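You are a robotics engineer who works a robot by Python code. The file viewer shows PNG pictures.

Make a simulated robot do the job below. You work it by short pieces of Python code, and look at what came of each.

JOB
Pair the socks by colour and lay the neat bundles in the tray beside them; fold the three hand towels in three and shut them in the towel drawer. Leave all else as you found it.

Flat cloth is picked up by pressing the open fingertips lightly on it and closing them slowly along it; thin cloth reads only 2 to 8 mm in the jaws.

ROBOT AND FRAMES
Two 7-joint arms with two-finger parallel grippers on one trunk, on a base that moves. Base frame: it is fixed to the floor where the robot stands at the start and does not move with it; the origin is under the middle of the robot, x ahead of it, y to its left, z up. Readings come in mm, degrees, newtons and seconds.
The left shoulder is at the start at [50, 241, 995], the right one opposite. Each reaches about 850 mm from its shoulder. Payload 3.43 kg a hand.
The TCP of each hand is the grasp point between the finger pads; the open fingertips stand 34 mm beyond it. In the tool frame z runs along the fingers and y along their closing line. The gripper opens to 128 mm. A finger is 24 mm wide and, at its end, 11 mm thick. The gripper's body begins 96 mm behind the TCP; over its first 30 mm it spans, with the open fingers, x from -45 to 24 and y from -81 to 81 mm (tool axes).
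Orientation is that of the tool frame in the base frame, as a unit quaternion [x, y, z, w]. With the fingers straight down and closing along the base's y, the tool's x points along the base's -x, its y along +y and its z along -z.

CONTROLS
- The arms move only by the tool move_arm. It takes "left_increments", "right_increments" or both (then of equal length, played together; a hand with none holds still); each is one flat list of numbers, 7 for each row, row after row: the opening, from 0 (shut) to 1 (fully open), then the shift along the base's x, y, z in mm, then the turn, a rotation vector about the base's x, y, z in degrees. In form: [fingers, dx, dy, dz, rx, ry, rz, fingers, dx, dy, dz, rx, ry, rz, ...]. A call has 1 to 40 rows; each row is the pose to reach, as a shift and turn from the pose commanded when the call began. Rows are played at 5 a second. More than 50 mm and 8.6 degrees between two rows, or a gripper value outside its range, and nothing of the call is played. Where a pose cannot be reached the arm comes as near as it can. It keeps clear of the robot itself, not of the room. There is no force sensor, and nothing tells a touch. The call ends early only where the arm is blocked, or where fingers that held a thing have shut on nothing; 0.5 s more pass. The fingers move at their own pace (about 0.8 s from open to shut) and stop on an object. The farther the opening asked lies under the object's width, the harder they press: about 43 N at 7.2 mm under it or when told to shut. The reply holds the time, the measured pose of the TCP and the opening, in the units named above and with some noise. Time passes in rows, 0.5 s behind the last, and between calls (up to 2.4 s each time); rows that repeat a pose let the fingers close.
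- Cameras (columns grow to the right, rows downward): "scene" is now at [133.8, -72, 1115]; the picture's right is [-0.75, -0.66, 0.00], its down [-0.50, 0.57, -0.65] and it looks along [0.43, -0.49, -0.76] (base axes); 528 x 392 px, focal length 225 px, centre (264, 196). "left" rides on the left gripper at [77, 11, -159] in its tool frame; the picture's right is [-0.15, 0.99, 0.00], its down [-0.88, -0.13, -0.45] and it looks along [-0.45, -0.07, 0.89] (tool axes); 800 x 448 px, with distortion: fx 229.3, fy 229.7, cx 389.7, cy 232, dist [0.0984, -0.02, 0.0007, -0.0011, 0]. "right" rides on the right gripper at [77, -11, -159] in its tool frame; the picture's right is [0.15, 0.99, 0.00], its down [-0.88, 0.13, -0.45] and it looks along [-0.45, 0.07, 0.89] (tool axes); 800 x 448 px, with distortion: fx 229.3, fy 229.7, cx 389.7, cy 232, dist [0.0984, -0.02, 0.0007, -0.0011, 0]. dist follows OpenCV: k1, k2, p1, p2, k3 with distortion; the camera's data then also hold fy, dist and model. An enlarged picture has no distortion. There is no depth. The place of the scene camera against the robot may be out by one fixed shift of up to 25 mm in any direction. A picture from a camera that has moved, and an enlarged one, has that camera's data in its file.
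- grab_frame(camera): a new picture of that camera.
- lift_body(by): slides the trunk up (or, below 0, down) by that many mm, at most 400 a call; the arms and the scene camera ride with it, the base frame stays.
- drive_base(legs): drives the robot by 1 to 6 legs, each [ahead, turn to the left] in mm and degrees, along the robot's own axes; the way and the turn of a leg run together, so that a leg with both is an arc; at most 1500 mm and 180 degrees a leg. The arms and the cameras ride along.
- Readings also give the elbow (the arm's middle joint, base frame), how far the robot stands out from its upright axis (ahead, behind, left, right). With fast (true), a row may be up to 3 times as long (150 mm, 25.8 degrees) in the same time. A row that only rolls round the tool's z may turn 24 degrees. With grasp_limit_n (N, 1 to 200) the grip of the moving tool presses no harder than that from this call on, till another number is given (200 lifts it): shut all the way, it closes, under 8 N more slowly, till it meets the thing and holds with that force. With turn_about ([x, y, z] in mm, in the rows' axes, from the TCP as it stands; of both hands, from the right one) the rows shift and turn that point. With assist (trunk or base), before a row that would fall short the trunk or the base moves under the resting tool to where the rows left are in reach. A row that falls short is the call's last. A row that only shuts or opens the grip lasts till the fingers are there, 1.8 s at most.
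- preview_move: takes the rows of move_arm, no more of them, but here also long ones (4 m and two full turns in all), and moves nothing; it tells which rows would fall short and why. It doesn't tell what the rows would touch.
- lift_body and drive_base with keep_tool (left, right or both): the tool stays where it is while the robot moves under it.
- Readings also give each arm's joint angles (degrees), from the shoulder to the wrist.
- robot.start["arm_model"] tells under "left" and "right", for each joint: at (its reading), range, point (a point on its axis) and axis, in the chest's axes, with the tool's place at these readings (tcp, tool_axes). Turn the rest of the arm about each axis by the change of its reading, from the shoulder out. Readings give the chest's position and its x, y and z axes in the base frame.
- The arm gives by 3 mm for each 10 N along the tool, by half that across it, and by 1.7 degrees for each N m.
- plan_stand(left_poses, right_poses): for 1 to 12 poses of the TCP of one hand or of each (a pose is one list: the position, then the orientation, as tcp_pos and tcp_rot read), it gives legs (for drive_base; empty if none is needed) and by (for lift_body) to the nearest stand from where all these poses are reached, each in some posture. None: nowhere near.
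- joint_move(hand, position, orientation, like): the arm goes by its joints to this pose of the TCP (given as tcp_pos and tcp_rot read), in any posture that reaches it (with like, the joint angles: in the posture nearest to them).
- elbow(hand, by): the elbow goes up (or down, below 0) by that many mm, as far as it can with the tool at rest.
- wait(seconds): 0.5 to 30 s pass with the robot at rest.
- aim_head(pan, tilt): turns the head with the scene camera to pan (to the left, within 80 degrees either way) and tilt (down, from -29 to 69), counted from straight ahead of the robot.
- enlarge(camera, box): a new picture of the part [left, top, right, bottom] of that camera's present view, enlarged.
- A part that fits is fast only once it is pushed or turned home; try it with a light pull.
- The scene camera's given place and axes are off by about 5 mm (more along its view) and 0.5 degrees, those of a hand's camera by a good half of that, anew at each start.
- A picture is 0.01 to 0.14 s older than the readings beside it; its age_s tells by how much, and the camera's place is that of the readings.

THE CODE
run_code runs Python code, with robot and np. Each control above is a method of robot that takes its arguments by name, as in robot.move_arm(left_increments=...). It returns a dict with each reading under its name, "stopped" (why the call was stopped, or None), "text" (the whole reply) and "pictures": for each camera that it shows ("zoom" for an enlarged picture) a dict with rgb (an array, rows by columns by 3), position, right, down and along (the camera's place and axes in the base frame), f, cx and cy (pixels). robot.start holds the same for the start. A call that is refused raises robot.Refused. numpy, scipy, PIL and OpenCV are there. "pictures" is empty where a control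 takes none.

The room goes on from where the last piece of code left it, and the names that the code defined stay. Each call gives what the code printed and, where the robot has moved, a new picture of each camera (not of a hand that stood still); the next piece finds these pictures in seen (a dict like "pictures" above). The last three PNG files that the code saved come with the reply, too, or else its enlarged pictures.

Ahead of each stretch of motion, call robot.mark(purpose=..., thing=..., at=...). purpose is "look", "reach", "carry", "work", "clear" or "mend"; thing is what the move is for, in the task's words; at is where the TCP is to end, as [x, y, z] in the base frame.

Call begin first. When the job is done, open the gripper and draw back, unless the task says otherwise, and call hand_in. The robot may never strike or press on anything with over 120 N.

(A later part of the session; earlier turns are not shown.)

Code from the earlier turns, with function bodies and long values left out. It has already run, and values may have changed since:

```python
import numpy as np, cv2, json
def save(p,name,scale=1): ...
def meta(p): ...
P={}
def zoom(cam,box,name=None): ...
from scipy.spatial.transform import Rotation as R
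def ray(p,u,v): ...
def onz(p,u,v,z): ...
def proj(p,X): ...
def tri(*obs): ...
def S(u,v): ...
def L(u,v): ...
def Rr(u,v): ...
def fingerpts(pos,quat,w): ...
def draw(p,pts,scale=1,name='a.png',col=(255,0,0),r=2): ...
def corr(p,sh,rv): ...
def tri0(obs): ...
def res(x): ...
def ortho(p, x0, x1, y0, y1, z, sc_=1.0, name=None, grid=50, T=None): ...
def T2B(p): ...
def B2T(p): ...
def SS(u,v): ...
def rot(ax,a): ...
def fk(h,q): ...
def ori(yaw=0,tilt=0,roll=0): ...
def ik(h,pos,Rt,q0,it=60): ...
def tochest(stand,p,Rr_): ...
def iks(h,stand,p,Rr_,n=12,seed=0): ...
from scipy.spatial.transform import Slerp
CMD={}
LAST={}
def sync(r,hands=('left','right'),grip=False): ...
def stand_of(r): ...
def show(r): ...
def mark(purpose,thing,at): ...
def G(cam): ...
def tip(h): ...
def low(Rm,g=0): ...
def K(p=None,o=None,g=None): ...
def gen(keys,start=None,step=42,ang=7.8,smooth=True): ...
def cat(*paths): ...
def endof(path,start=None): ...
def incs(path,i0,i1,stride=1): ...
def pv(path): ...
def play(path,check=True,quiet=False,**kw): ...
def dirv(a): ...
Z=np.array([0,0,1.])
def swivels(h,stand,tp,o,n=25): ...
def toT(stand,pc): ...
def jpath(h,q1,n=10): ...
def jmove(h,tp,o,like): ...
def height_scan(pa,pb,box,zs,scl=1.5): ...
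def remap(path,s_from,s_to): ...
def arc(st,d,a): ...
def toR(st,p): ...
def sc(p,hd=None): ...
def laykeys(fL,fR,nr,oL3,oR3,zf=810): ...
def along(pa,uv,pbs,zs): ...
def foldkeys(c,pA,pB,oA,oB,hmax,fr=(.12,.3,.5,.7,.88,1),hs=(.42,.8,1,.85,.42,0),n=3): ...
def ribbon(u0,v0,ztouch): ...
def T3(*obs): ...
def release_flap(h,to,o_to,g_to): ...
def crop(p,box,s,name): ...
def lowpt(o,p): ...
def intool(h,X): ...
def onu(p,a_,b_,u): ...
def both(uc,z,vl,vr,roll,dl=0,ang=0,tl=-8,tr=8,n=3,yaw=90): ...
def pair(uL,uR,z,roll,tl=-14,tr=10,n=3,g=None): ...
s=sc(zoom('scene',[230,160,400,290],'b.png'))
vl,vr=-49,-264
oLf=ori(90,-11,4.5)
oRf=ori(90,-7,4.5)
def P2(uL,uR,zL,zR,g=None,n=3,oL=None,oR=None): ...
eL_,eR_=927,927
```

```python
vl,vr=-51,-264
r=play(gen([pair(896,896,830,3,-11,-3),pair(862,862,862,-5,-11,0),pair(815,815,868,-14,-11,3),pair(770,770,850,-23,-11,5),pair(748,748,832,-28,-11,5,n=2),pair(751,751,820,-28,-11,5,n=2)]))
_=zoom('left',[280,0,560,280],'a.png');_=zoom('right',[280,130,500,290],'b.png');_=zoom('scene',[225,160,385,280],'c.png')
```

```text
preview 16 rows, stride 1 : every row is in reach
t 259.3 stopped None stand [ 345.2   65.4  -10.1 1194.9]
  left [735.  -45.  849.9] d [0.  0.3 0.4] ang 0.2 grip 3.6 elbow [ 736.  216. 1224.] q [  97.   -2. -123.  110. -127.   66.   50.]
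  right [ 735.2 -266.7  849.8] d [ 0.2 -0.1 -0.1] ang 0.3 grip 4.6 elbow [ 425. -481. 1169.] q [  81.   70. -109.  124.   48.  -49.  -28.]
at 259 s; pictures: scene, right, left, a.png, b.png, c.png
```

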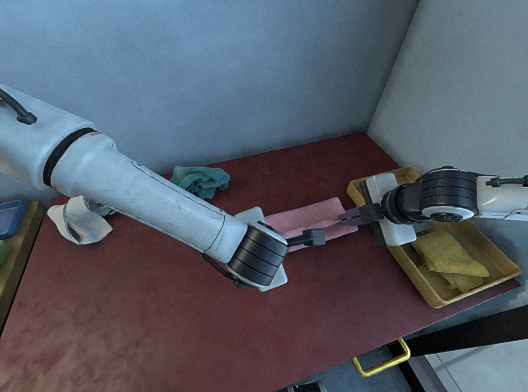

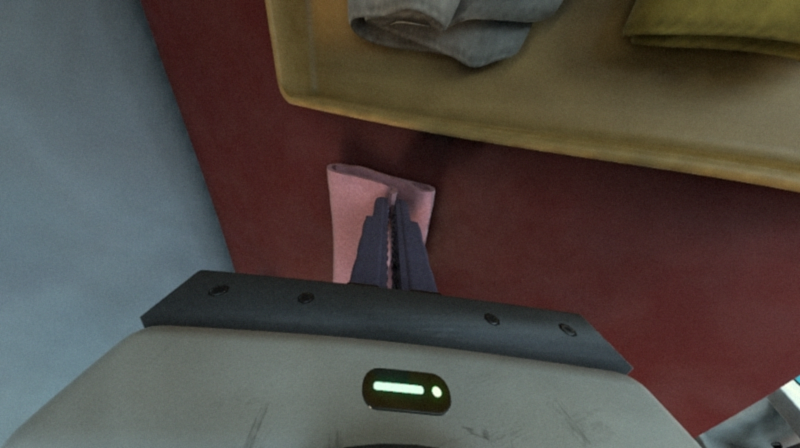

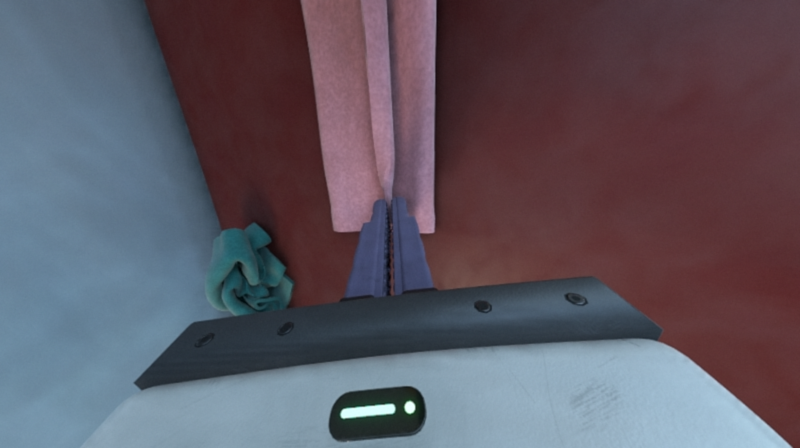

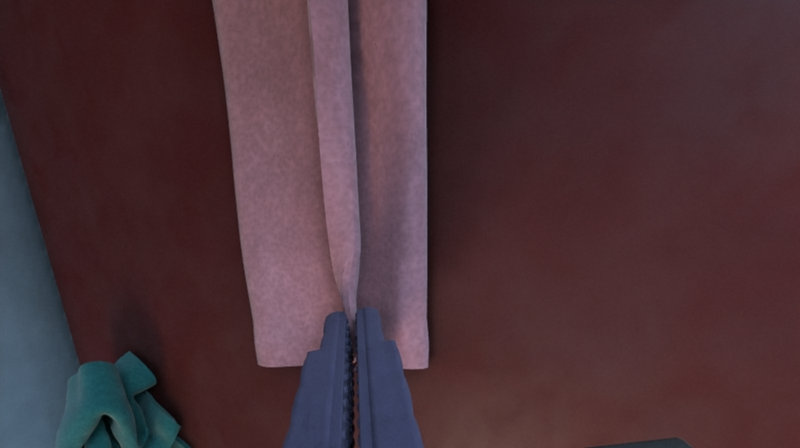

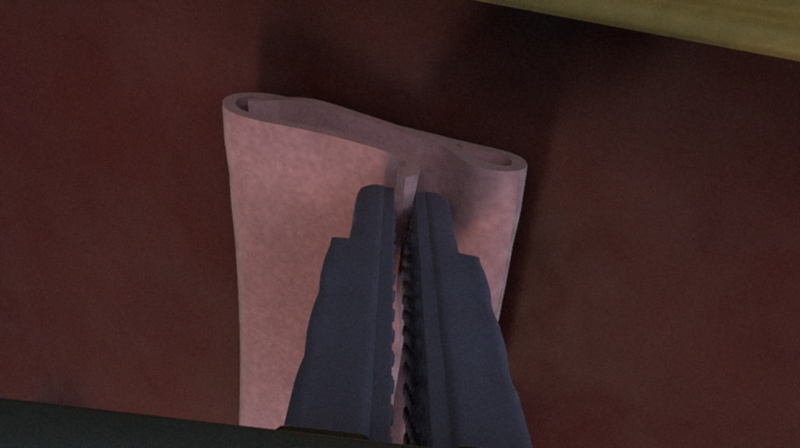

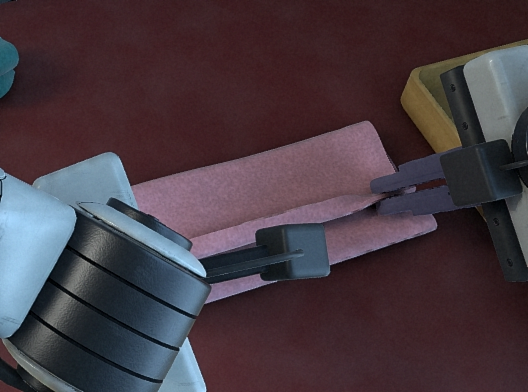

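```python
mark('clear','pink towel',[740,-290,950])
r=play(gen([pair(750,750,821,-28,-11,5,n=3,g=18),pair(728,728,836,-20,-11,5,n=3),dict(L=K([740,60,905],ori(90,-8,0),36),R=K([740,-290,915],ori(80,3,0),36),n=5)]))
s=sc(zoom('scene',[230,170,390,290],'b.png'));_=ortho(s,650,900,-340,20,812,2.5,'a.png',T=T2B);_=zoom('left',[250,0,550,180],'c.png')
```

```text
preview 11 rows, stride 1 : every row is in reach
t 262.7 stopped None stand [ 345.2   65.4  -10.1 1194.6]
  left [739.8  64.4 939.3] d [-0.2 -0.4  0.6] ang 0.2 grip 35.6 elbow [ 725.  382. 1271.] q [ 107.   29. -114.  115.  -82.   62.    1.]
  right [ 739.6 -291.5  949.8] d [-0.1  0.2  0.8] ang 0.1 grip 35.6 elbow [ 483. -462. 1213.] q [  97.   59. -101.  105.   94.  -82.  -44.]
at 263 s; pictures: scene, right, left, b.png, a.png, c.png
```

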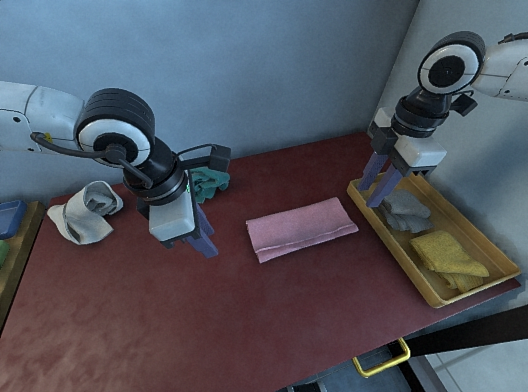

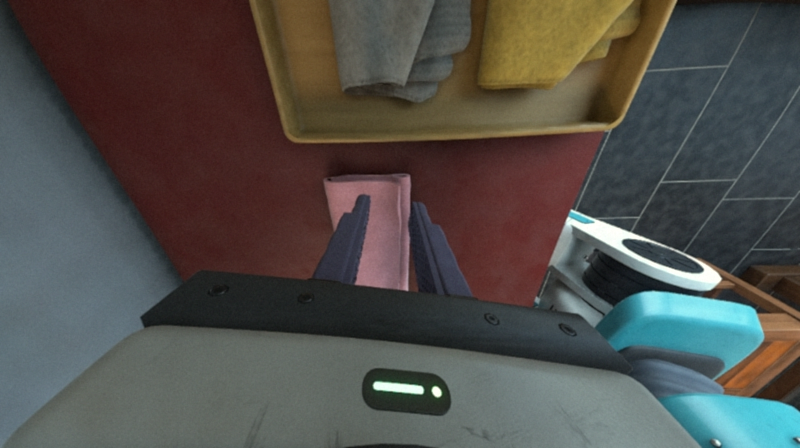

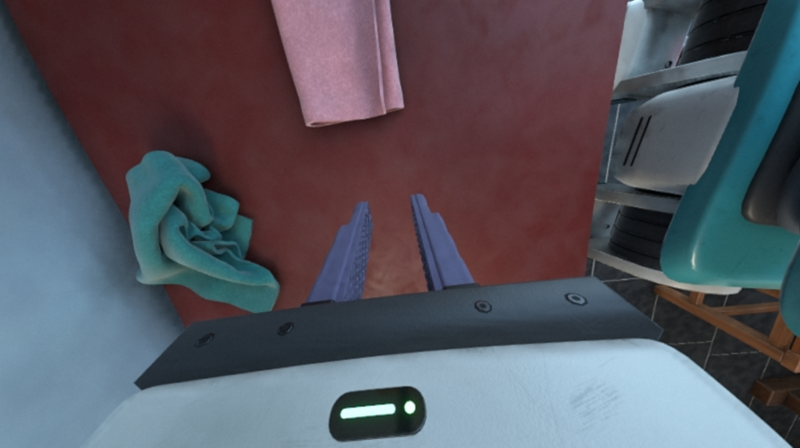

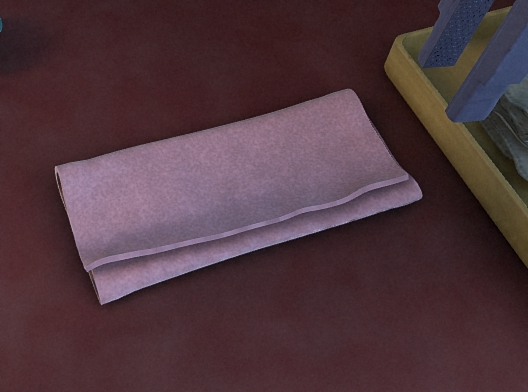

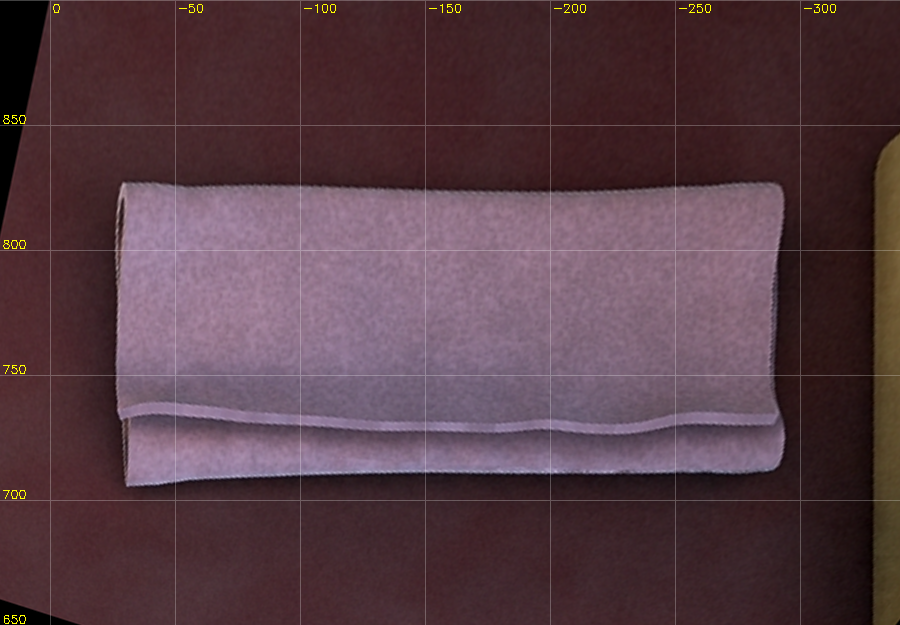

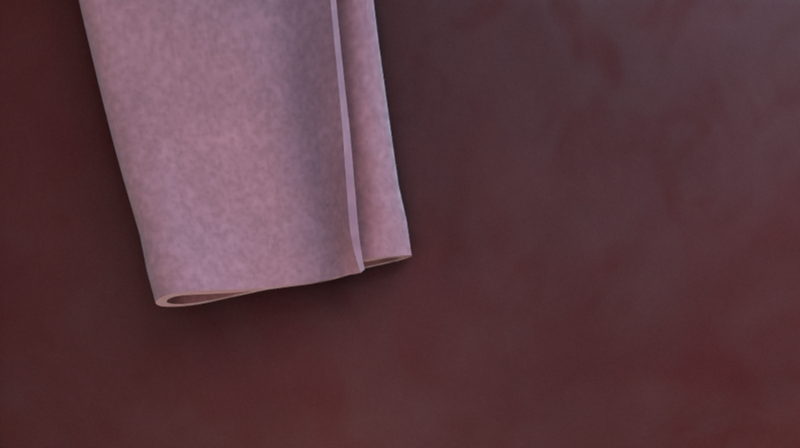

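```python
P['tt2']=sc(zoom('scene',[140,150,236,222])); save(P['tt2'],'a.png',2)
P['tl2']=zoom('left',[110,140,300,325]); save(P['tl2'],'b.png',2)
```

```text
at 263 s; pictures: a.png, b.png
```

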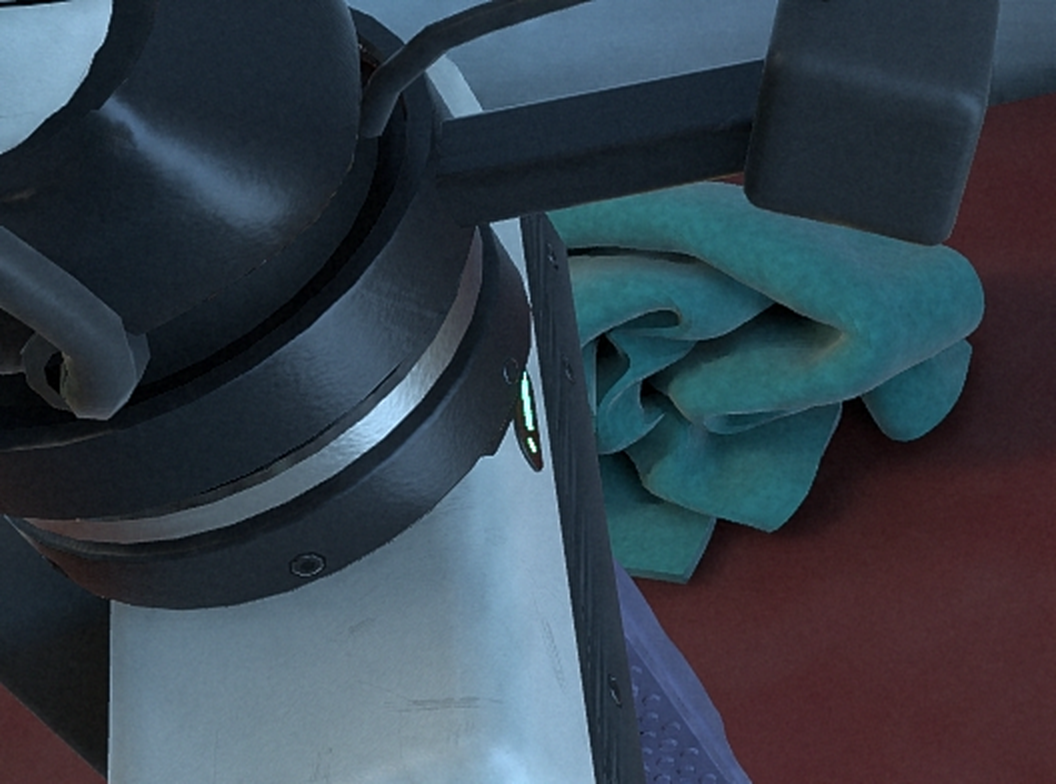

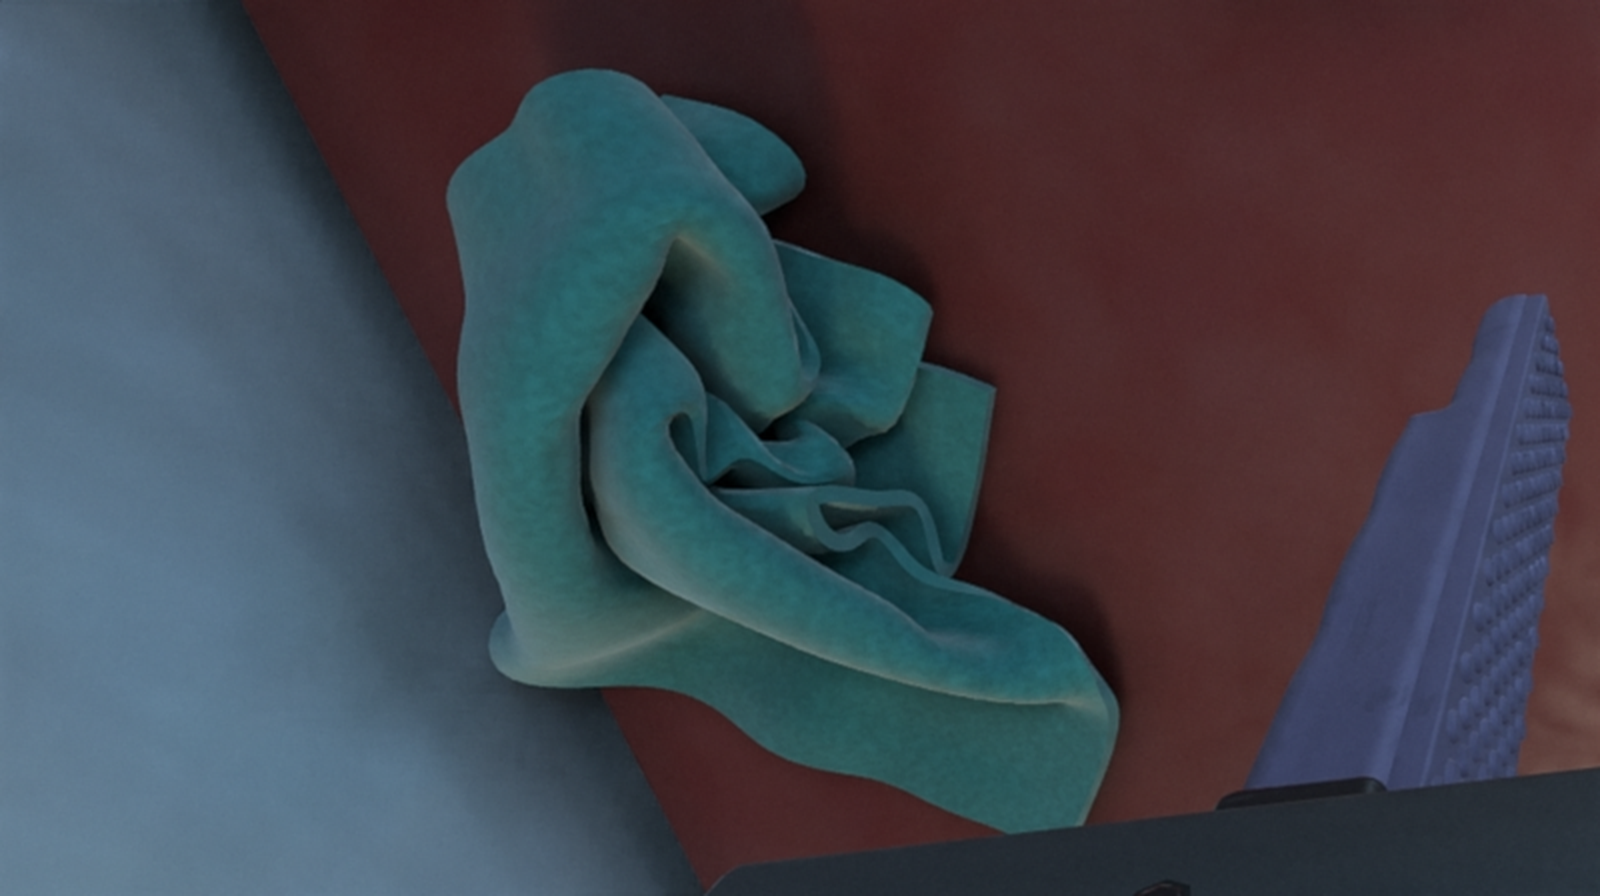

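```python
s=sc(G('scene')); save(s,'a.png',2)
l=G('left'); save(l,'b.png',2)
save(P['tt2'],'c.png',2)
print(LAST['text'])
```

```text
time_s: 262.7
left_tcp_pos: [726.4, -154.1, 939.3]
left_tcp_rot: [-0.593, 0.802, -0.041, -0.057]
left_grip_width: 35.6
left_joint angles: [107.4, 29.0, -113.5, 114.7, -81.8, 62.4, 0.8]
left_elbow: [805.0, 154.0, 1271.0]
right_tcp_pos: [622.5, -494.5, 949.8]
right_tcp_rot: [-0.523, 0.852, 0.013, 0.023]
right_grip_width: 35.6
right_joint angles: [97.4, 59.1, -101.0, 105.3, 94.5, -82.2, -44.5]
right_elbow: [327.0, -583.0, 1213.0]
left joints allow a turn about the tool's z of: [170.0, -190.0]
right joints allow a turn about the tool's z of: [210.0, -120.0]
trunk travel left (down, up): [-366.0, 35.0]
robot x, y, heading: [349.3, -38.1, -27.0]
stands out: [510.0, 280.0, 440.0, 560.0]
chest position: [350.5, -37.9, 1194.6]
chest axes: [[0.8926, -0.4509, 0.0], [0.4509, 0.8926, 0.0005], [-0.0002, -0.0004, 1.0]]
head pan, tilt: [-7.9, 49.9]
at 263 s; pictures: a.png, b.png, c.png
```

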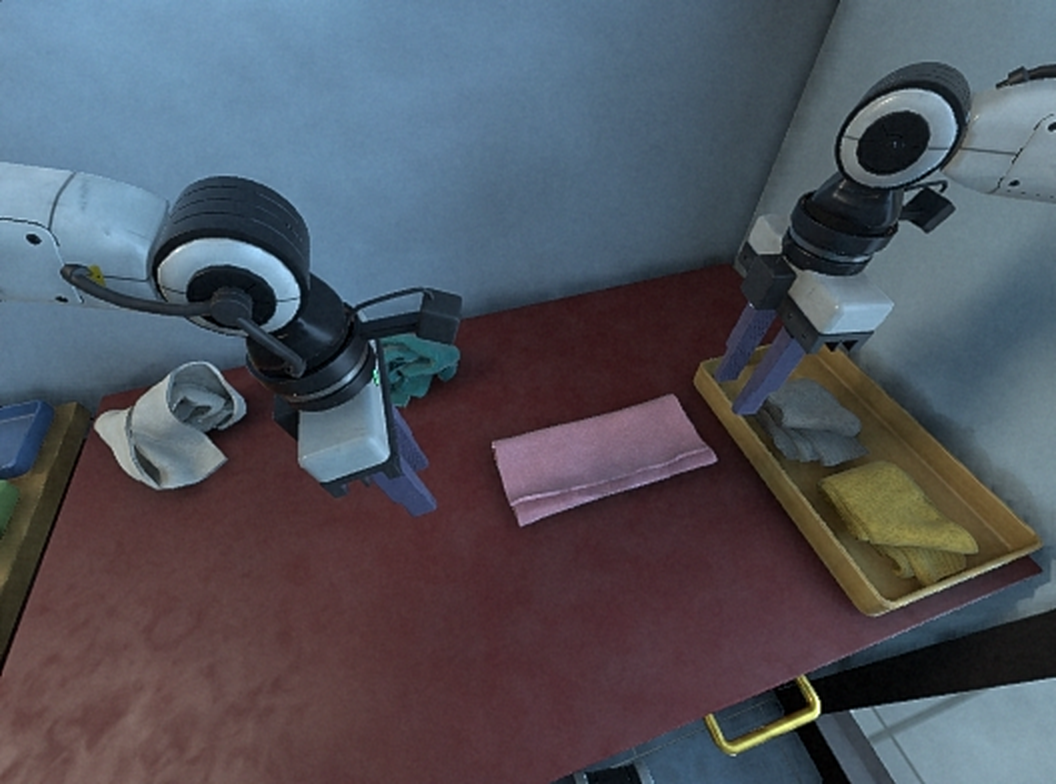

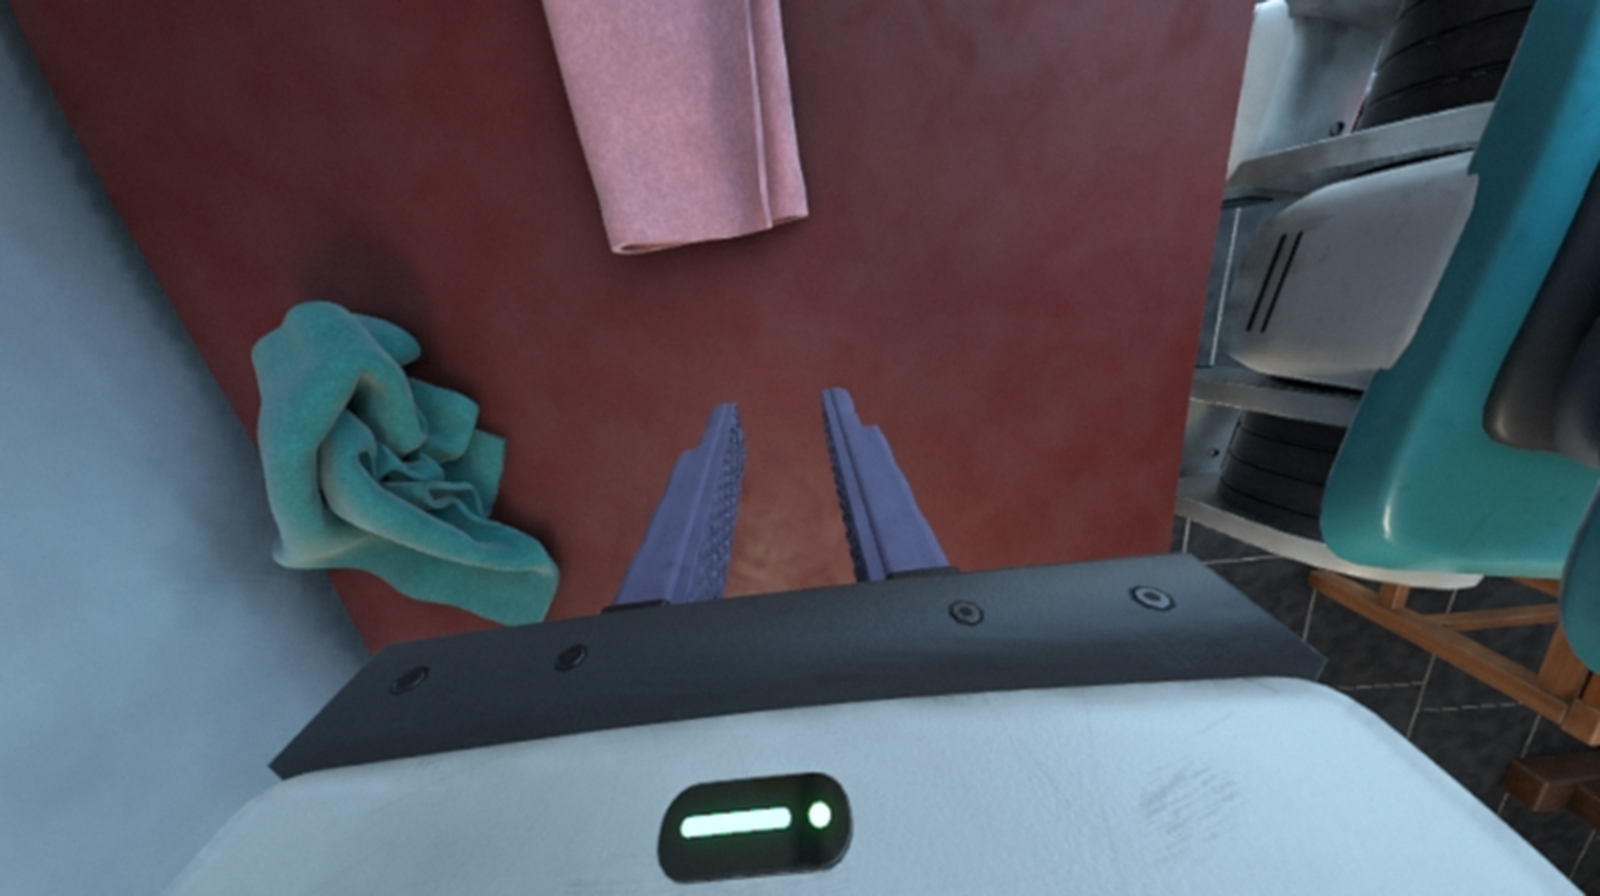

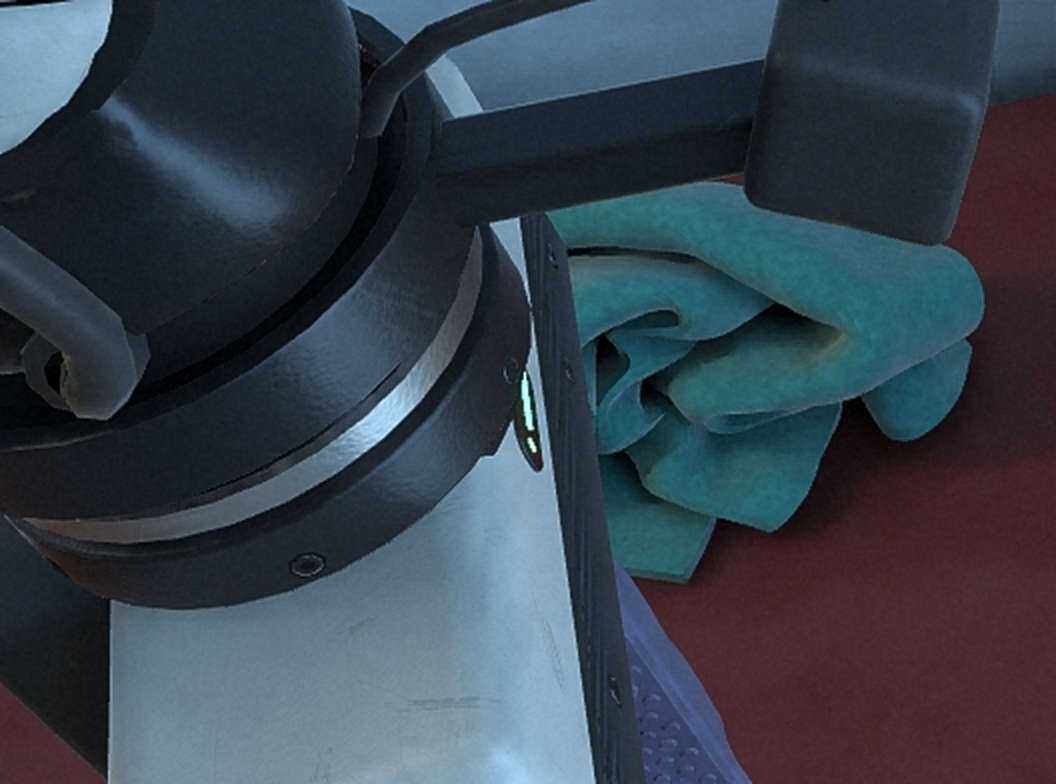

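```python
save(P['tt'],'a.png',2); save(P['tl2'],'b.png',2); save(P['tw'],'c.png',2)
for k in ['tt','tt2','tl2','tw']: print(k,B2T(P[k]['position']).round(1),P[k]['f'],P[k]['rgb'].shape)
print(T3((P['tt'],320,300),(P['tt2'],343.5,290),(P['tl2'],498,194)))
print(T3((P['tt2'],343.5,290),(P['tl2'],498,194)))
```

```text
tt [ 443.3   56.8 1299.8] 1335.4 (392, 528, 3)
tt2 [ 501.2   20.  1302.4] 1224.1 (392, 528, 3)
tl2 [ 728.9    9.3 1107.6] 572.2 (448, 800, 3)
tw [ 443.3   56.8 1299.8] 1335.4 (392, 528, 3)
(array([935.8,  72.9, 795.5]), [1.5, 0.8, 0.9])
(array([938.7,  73.1, 790.7]), [0.2, 0.2])
at 263 s; pictures: a.png, b.png, c.png
```

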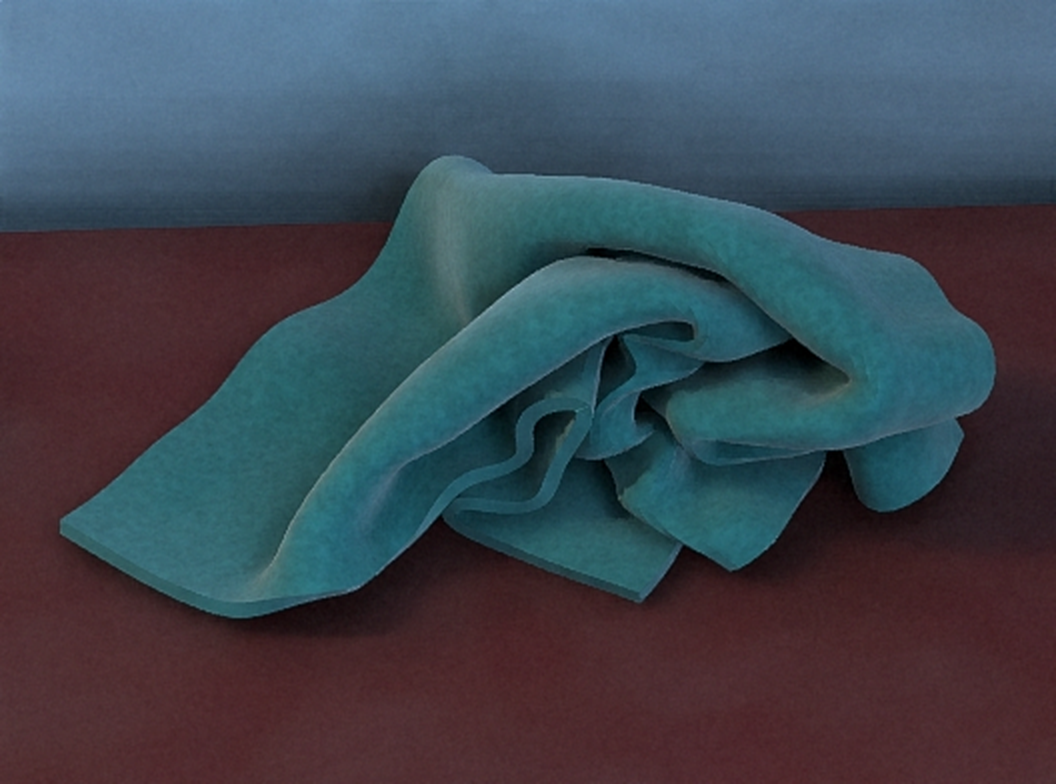

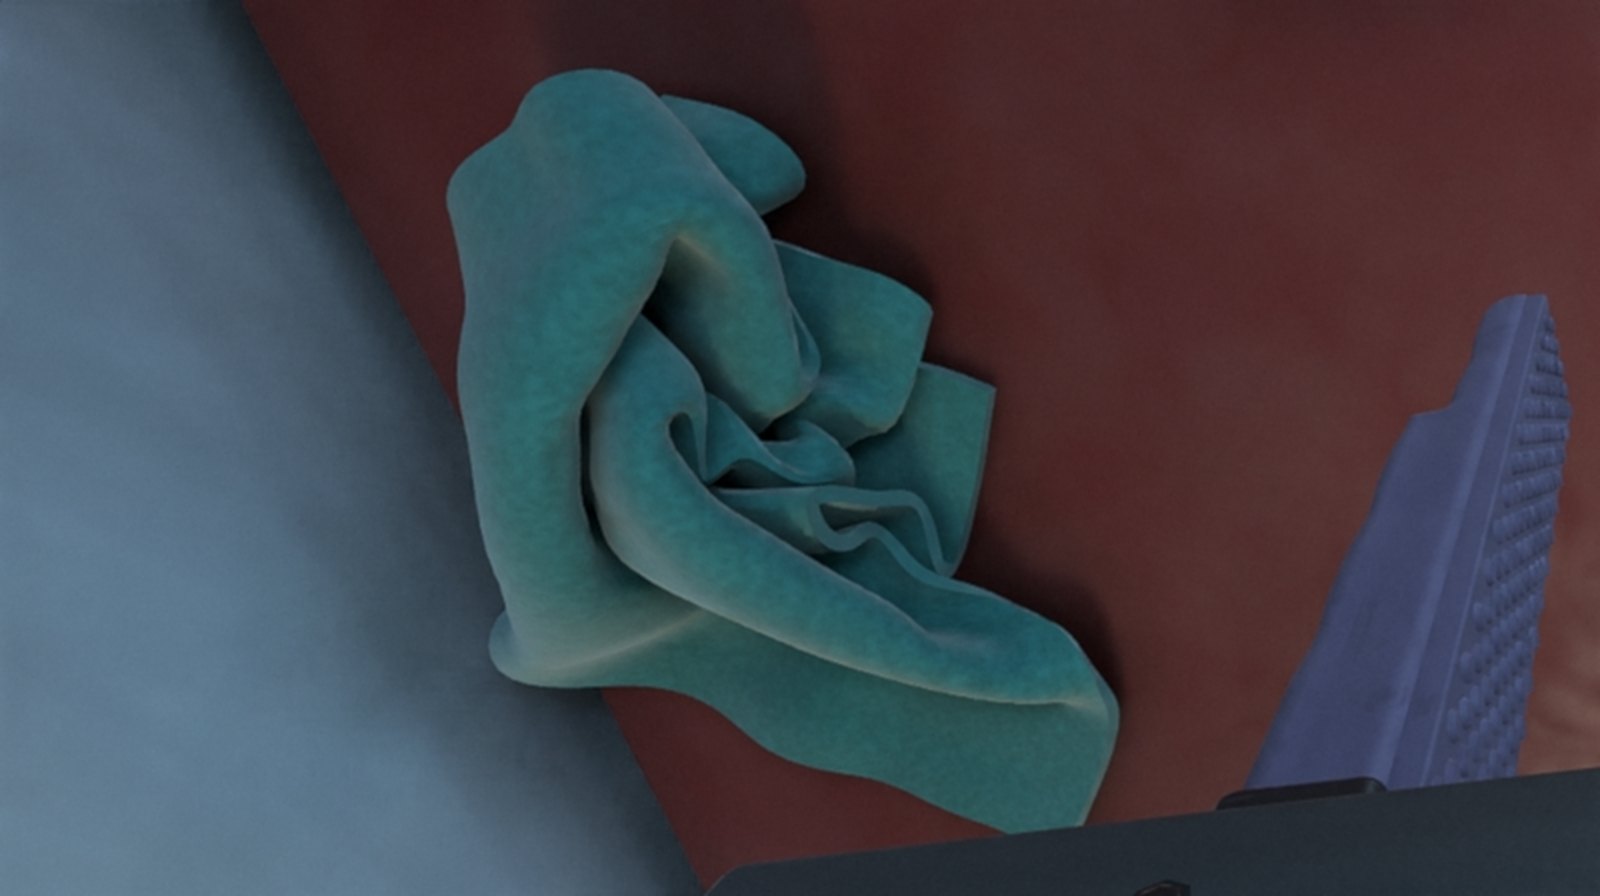

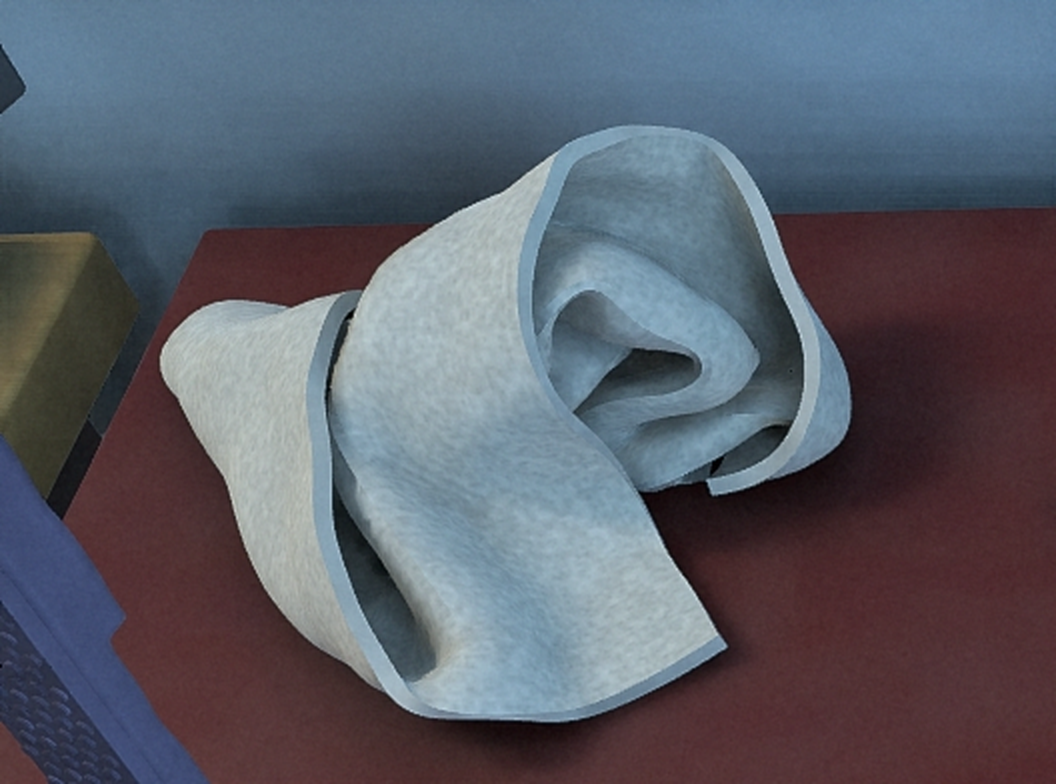

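```python
a=[(62,525),(230,610),(360,588),(445,505),(520,455),(535,410),(580,405),(545,495),(450,515),(640,597)]
b=[None,(1112,705),(1060,620),(945,582),(868,530),(830,540),(812,497),(912,497),(950,575),(996,388)]
pts=[np.array([950,222,815.])]
for x,y in zip(a[1:],b[1:]):
    X,e=T3((P['tt'],x[0]/2,x[1]/2),(P['tl2'],y[0]/2,y[1]/2)); print(x,y,X,e); pts.append(X)
pts=np.array(pts); print(np.linalg.norm(np.diff(pts,axis=0),axis=1), np.linalg.norm(np.diff(pts,axis=0),axis=1).sum())
for nm,x,y in [('c3',(735,570),(932,312)),('e',(682,545),(920,362)),('f',(622,498),(890,430))]:
    print(nm,T3((P['tt'],x[0]/2,x[1]/2),(P['tl2'],y[0]/2,y[1]/2)))
for z in (801,803,806): print(z,B2T(onz(P['tt'],320,298,z)),B2T(onz(P['tt2'],343.5,288,z)),B2T(onz(P['tl2'],498,194,z)))
ortho(P['tl2'],880,1100,-40,260,803,4,'a.png',grid=20,T=T2B); ortho(P['tt'],880,1100,-40,260,803,4,'b.png',grid=20,T=T2B)
```

```text
(230, 610) (1112, 705) [936.3 180.1 794.8] [2.0, 2.0]
(360, 588) (1060, 620) [939.5 146.1 799.1] [1.3, 1.3]
(445, 505) (945, 582) [963.2 124.8 806.8] [0.2, 0.2]
(520, 455) (868, 530) [976.6 104.7 811.1] [0.6, 0.6]
(535, 410) (830, 540) [969.8  99.  832.7] [0.6, 0.6]
(580, 405) (812, 497) [969.9  86.9 833.2] [1.2, 1.2]
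(545, 495) (912, 497) [961.4  97.4 810.2] [1.1, 1.1]
(450, 515) (950, 575) [963.4 124.1 803.2] [0.1, 0.1]
(640, 597) (996, 388) [934.2  72.6 798.7] [1.4, 1.4]
[48.5 34.5 32.7 24.6 23.4 12.1 26.7 27.6 59.3] 289.31159362249605
c3 (array([944.2,  48.2, 798.5]), [0.6, 0.6])
e (array([952. ,  61.6, 800. ]), [1.1, 1.1])
f (array([960.4,  77.3, 809.6]), [0.8, 0.8])
801 [933.5  73.7 801. ] [931.3  72.  801. ] [931.7  70.9 801. ]
803 [931.6  73.6 803. ] [929.6  71.8 803. ] [930.4  70.5 803. ]
806 [928.6  73.5 806. ] [927.   71.5 806. ] [928.4  69.9 806. ]
at 263 s; pictures: a.png, b.png
```

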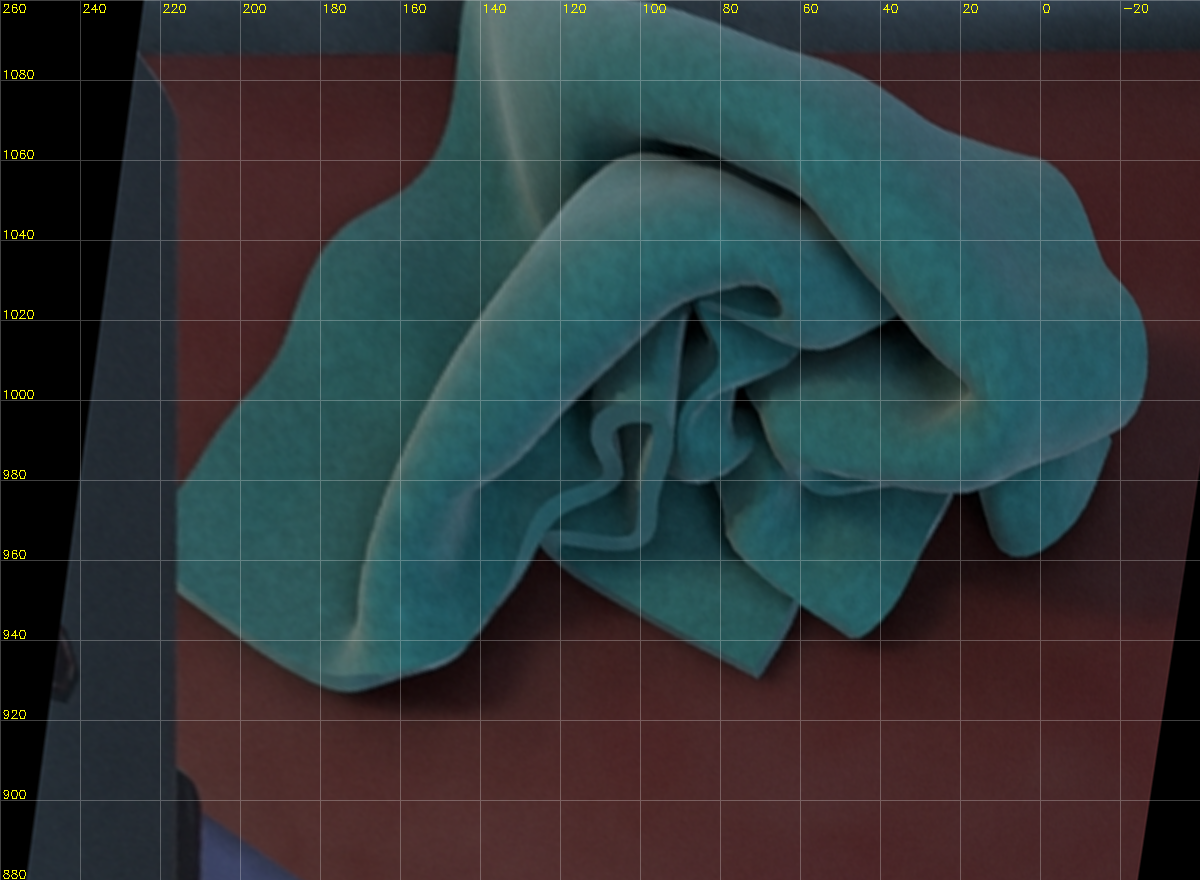

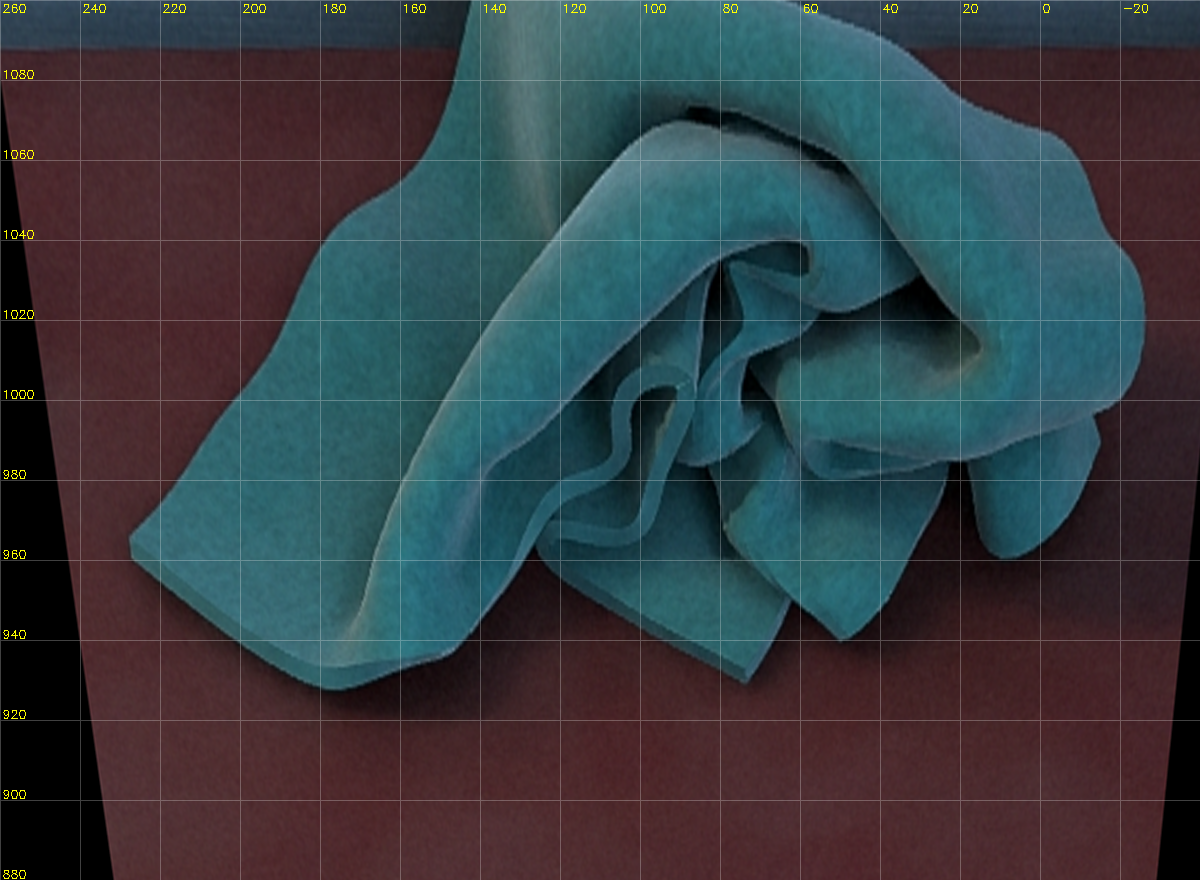

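```python
st0=stand_of(LAST); st1=arc(st0,0,10)
oLp=ori(50,-6,-5); oRp=ori(124,6,-7)
pL=np.array([955,205,865.]); pR=np.array([930,72,803.])+dirv(34)*8+Z*60
cur={h:[(tip(h),CMD[h][1],CMD[h][2])] for h in CMD}
after=remap(cur,st0,st1); start={h:after[h][0] for h in after}
path=gen([dict(L=K((start['left'][0]+pL)/2+Z*25,None,44),R=K((start['right'][0]+pR)/2+Z*25,None,36),n=4),dict(L=K(pL,oLp,44),R=K(pR,oRp,36),n=5)],start=start)
# single slerp of the orientation over the whole way
def reslerp(path,h,o0,o1):
    n=len(path[h]); sl=Slerp([0,1],R.concatenate([o0,o1])); path[h]=[(p,sl((i+1)/n),g) for i,(p,_,g) in enumerate(path[h])]
reslerp(path,'left',start['left'][1],oLp); reslerp(path,'right',start['right'][1],oRp)
print(pv(remap(path,st1,st0)), len(path['left']))
```

```text
preview 12 rows, stride 1 : every row is in reach
True 12
at 263 s; pictures: scene
```

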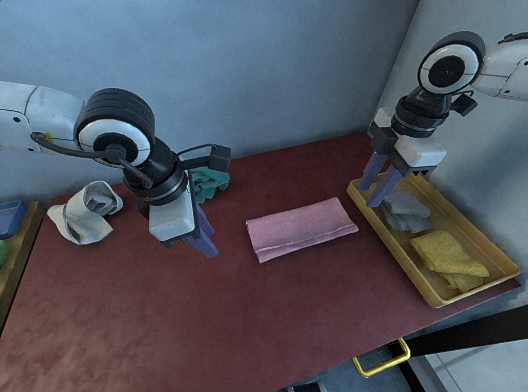

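```python
mark('reach','teal towel',pL+Z*34)
r=robot.drive_base(legs=[[0,10]]); sync(r); show(r)
def via(h,p,o,g,lift=25,n=(4,5)):
    c='L' if h=='left' else 'R'
    return [{c:K((tip(h)+p)/2+Z*lift,Slerp([0,1],R.concatenate([CMD[h][1],o]))(n[0]/sum(n)),g),'n':n[0]},{c:K(p,o,g),'n':n[1]}]
def merge(a,b): return [{**x,**y} for x,y in zip(a,b)]
path=gen(merge(via('left',pL,oLp,44),via('right',pR,oRp,36)))
r=play(path)
P['l12']=G('left'); P['r14']=G('right')
P['l12z']=zoom('left',[270,60,530,300]); P['r14z']=zoom('right',[270,60,530,300])
save(P['l12z'],'a.png',2); save(P['r14z'],'b.png',2)
```

```text
t 263.9 stopped None stand [ 345.1   66.2    0.1 1196.2]
  left [734.  132.8 939.1] d [0. 0. 0.] ang 0.0 grip 35.6 elbow [ 665.  442. 1271.] q [ 107.   29. -114.  115.  -82.   62.    1.]
  right [ 796.3 -217.9  949. ] d [0. 0. 0.] ang 0.0 grip 35.6 elbow [ 573. -430. 1217.] q [  98.   59. -102.  105.   95.  -81.  -44.]
preview 10 rows, stride 1 : every row is in reach
t 266.6 stopped None stand [ 345.1   66.3    0.1 1195.5]
  left [954.4 210.  898.6] d [-0.6  0.4 -0.1] ang 0.1 grip 43.6 elbow [ 696.  385. 1193.] q [  91.   18. -106.   52.  -73.   73.  -99.]
  right [935.5  71.8 896.2] d [ 0.4  0.5 -0.4] ang 0.0 grip 35.6 elbow [ 707. -167. 1171.] q [ 86.   3. -97.  49.  96. -74. -78.]
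at 267 s; pictures: scene, right, left, a.png, b.png
```

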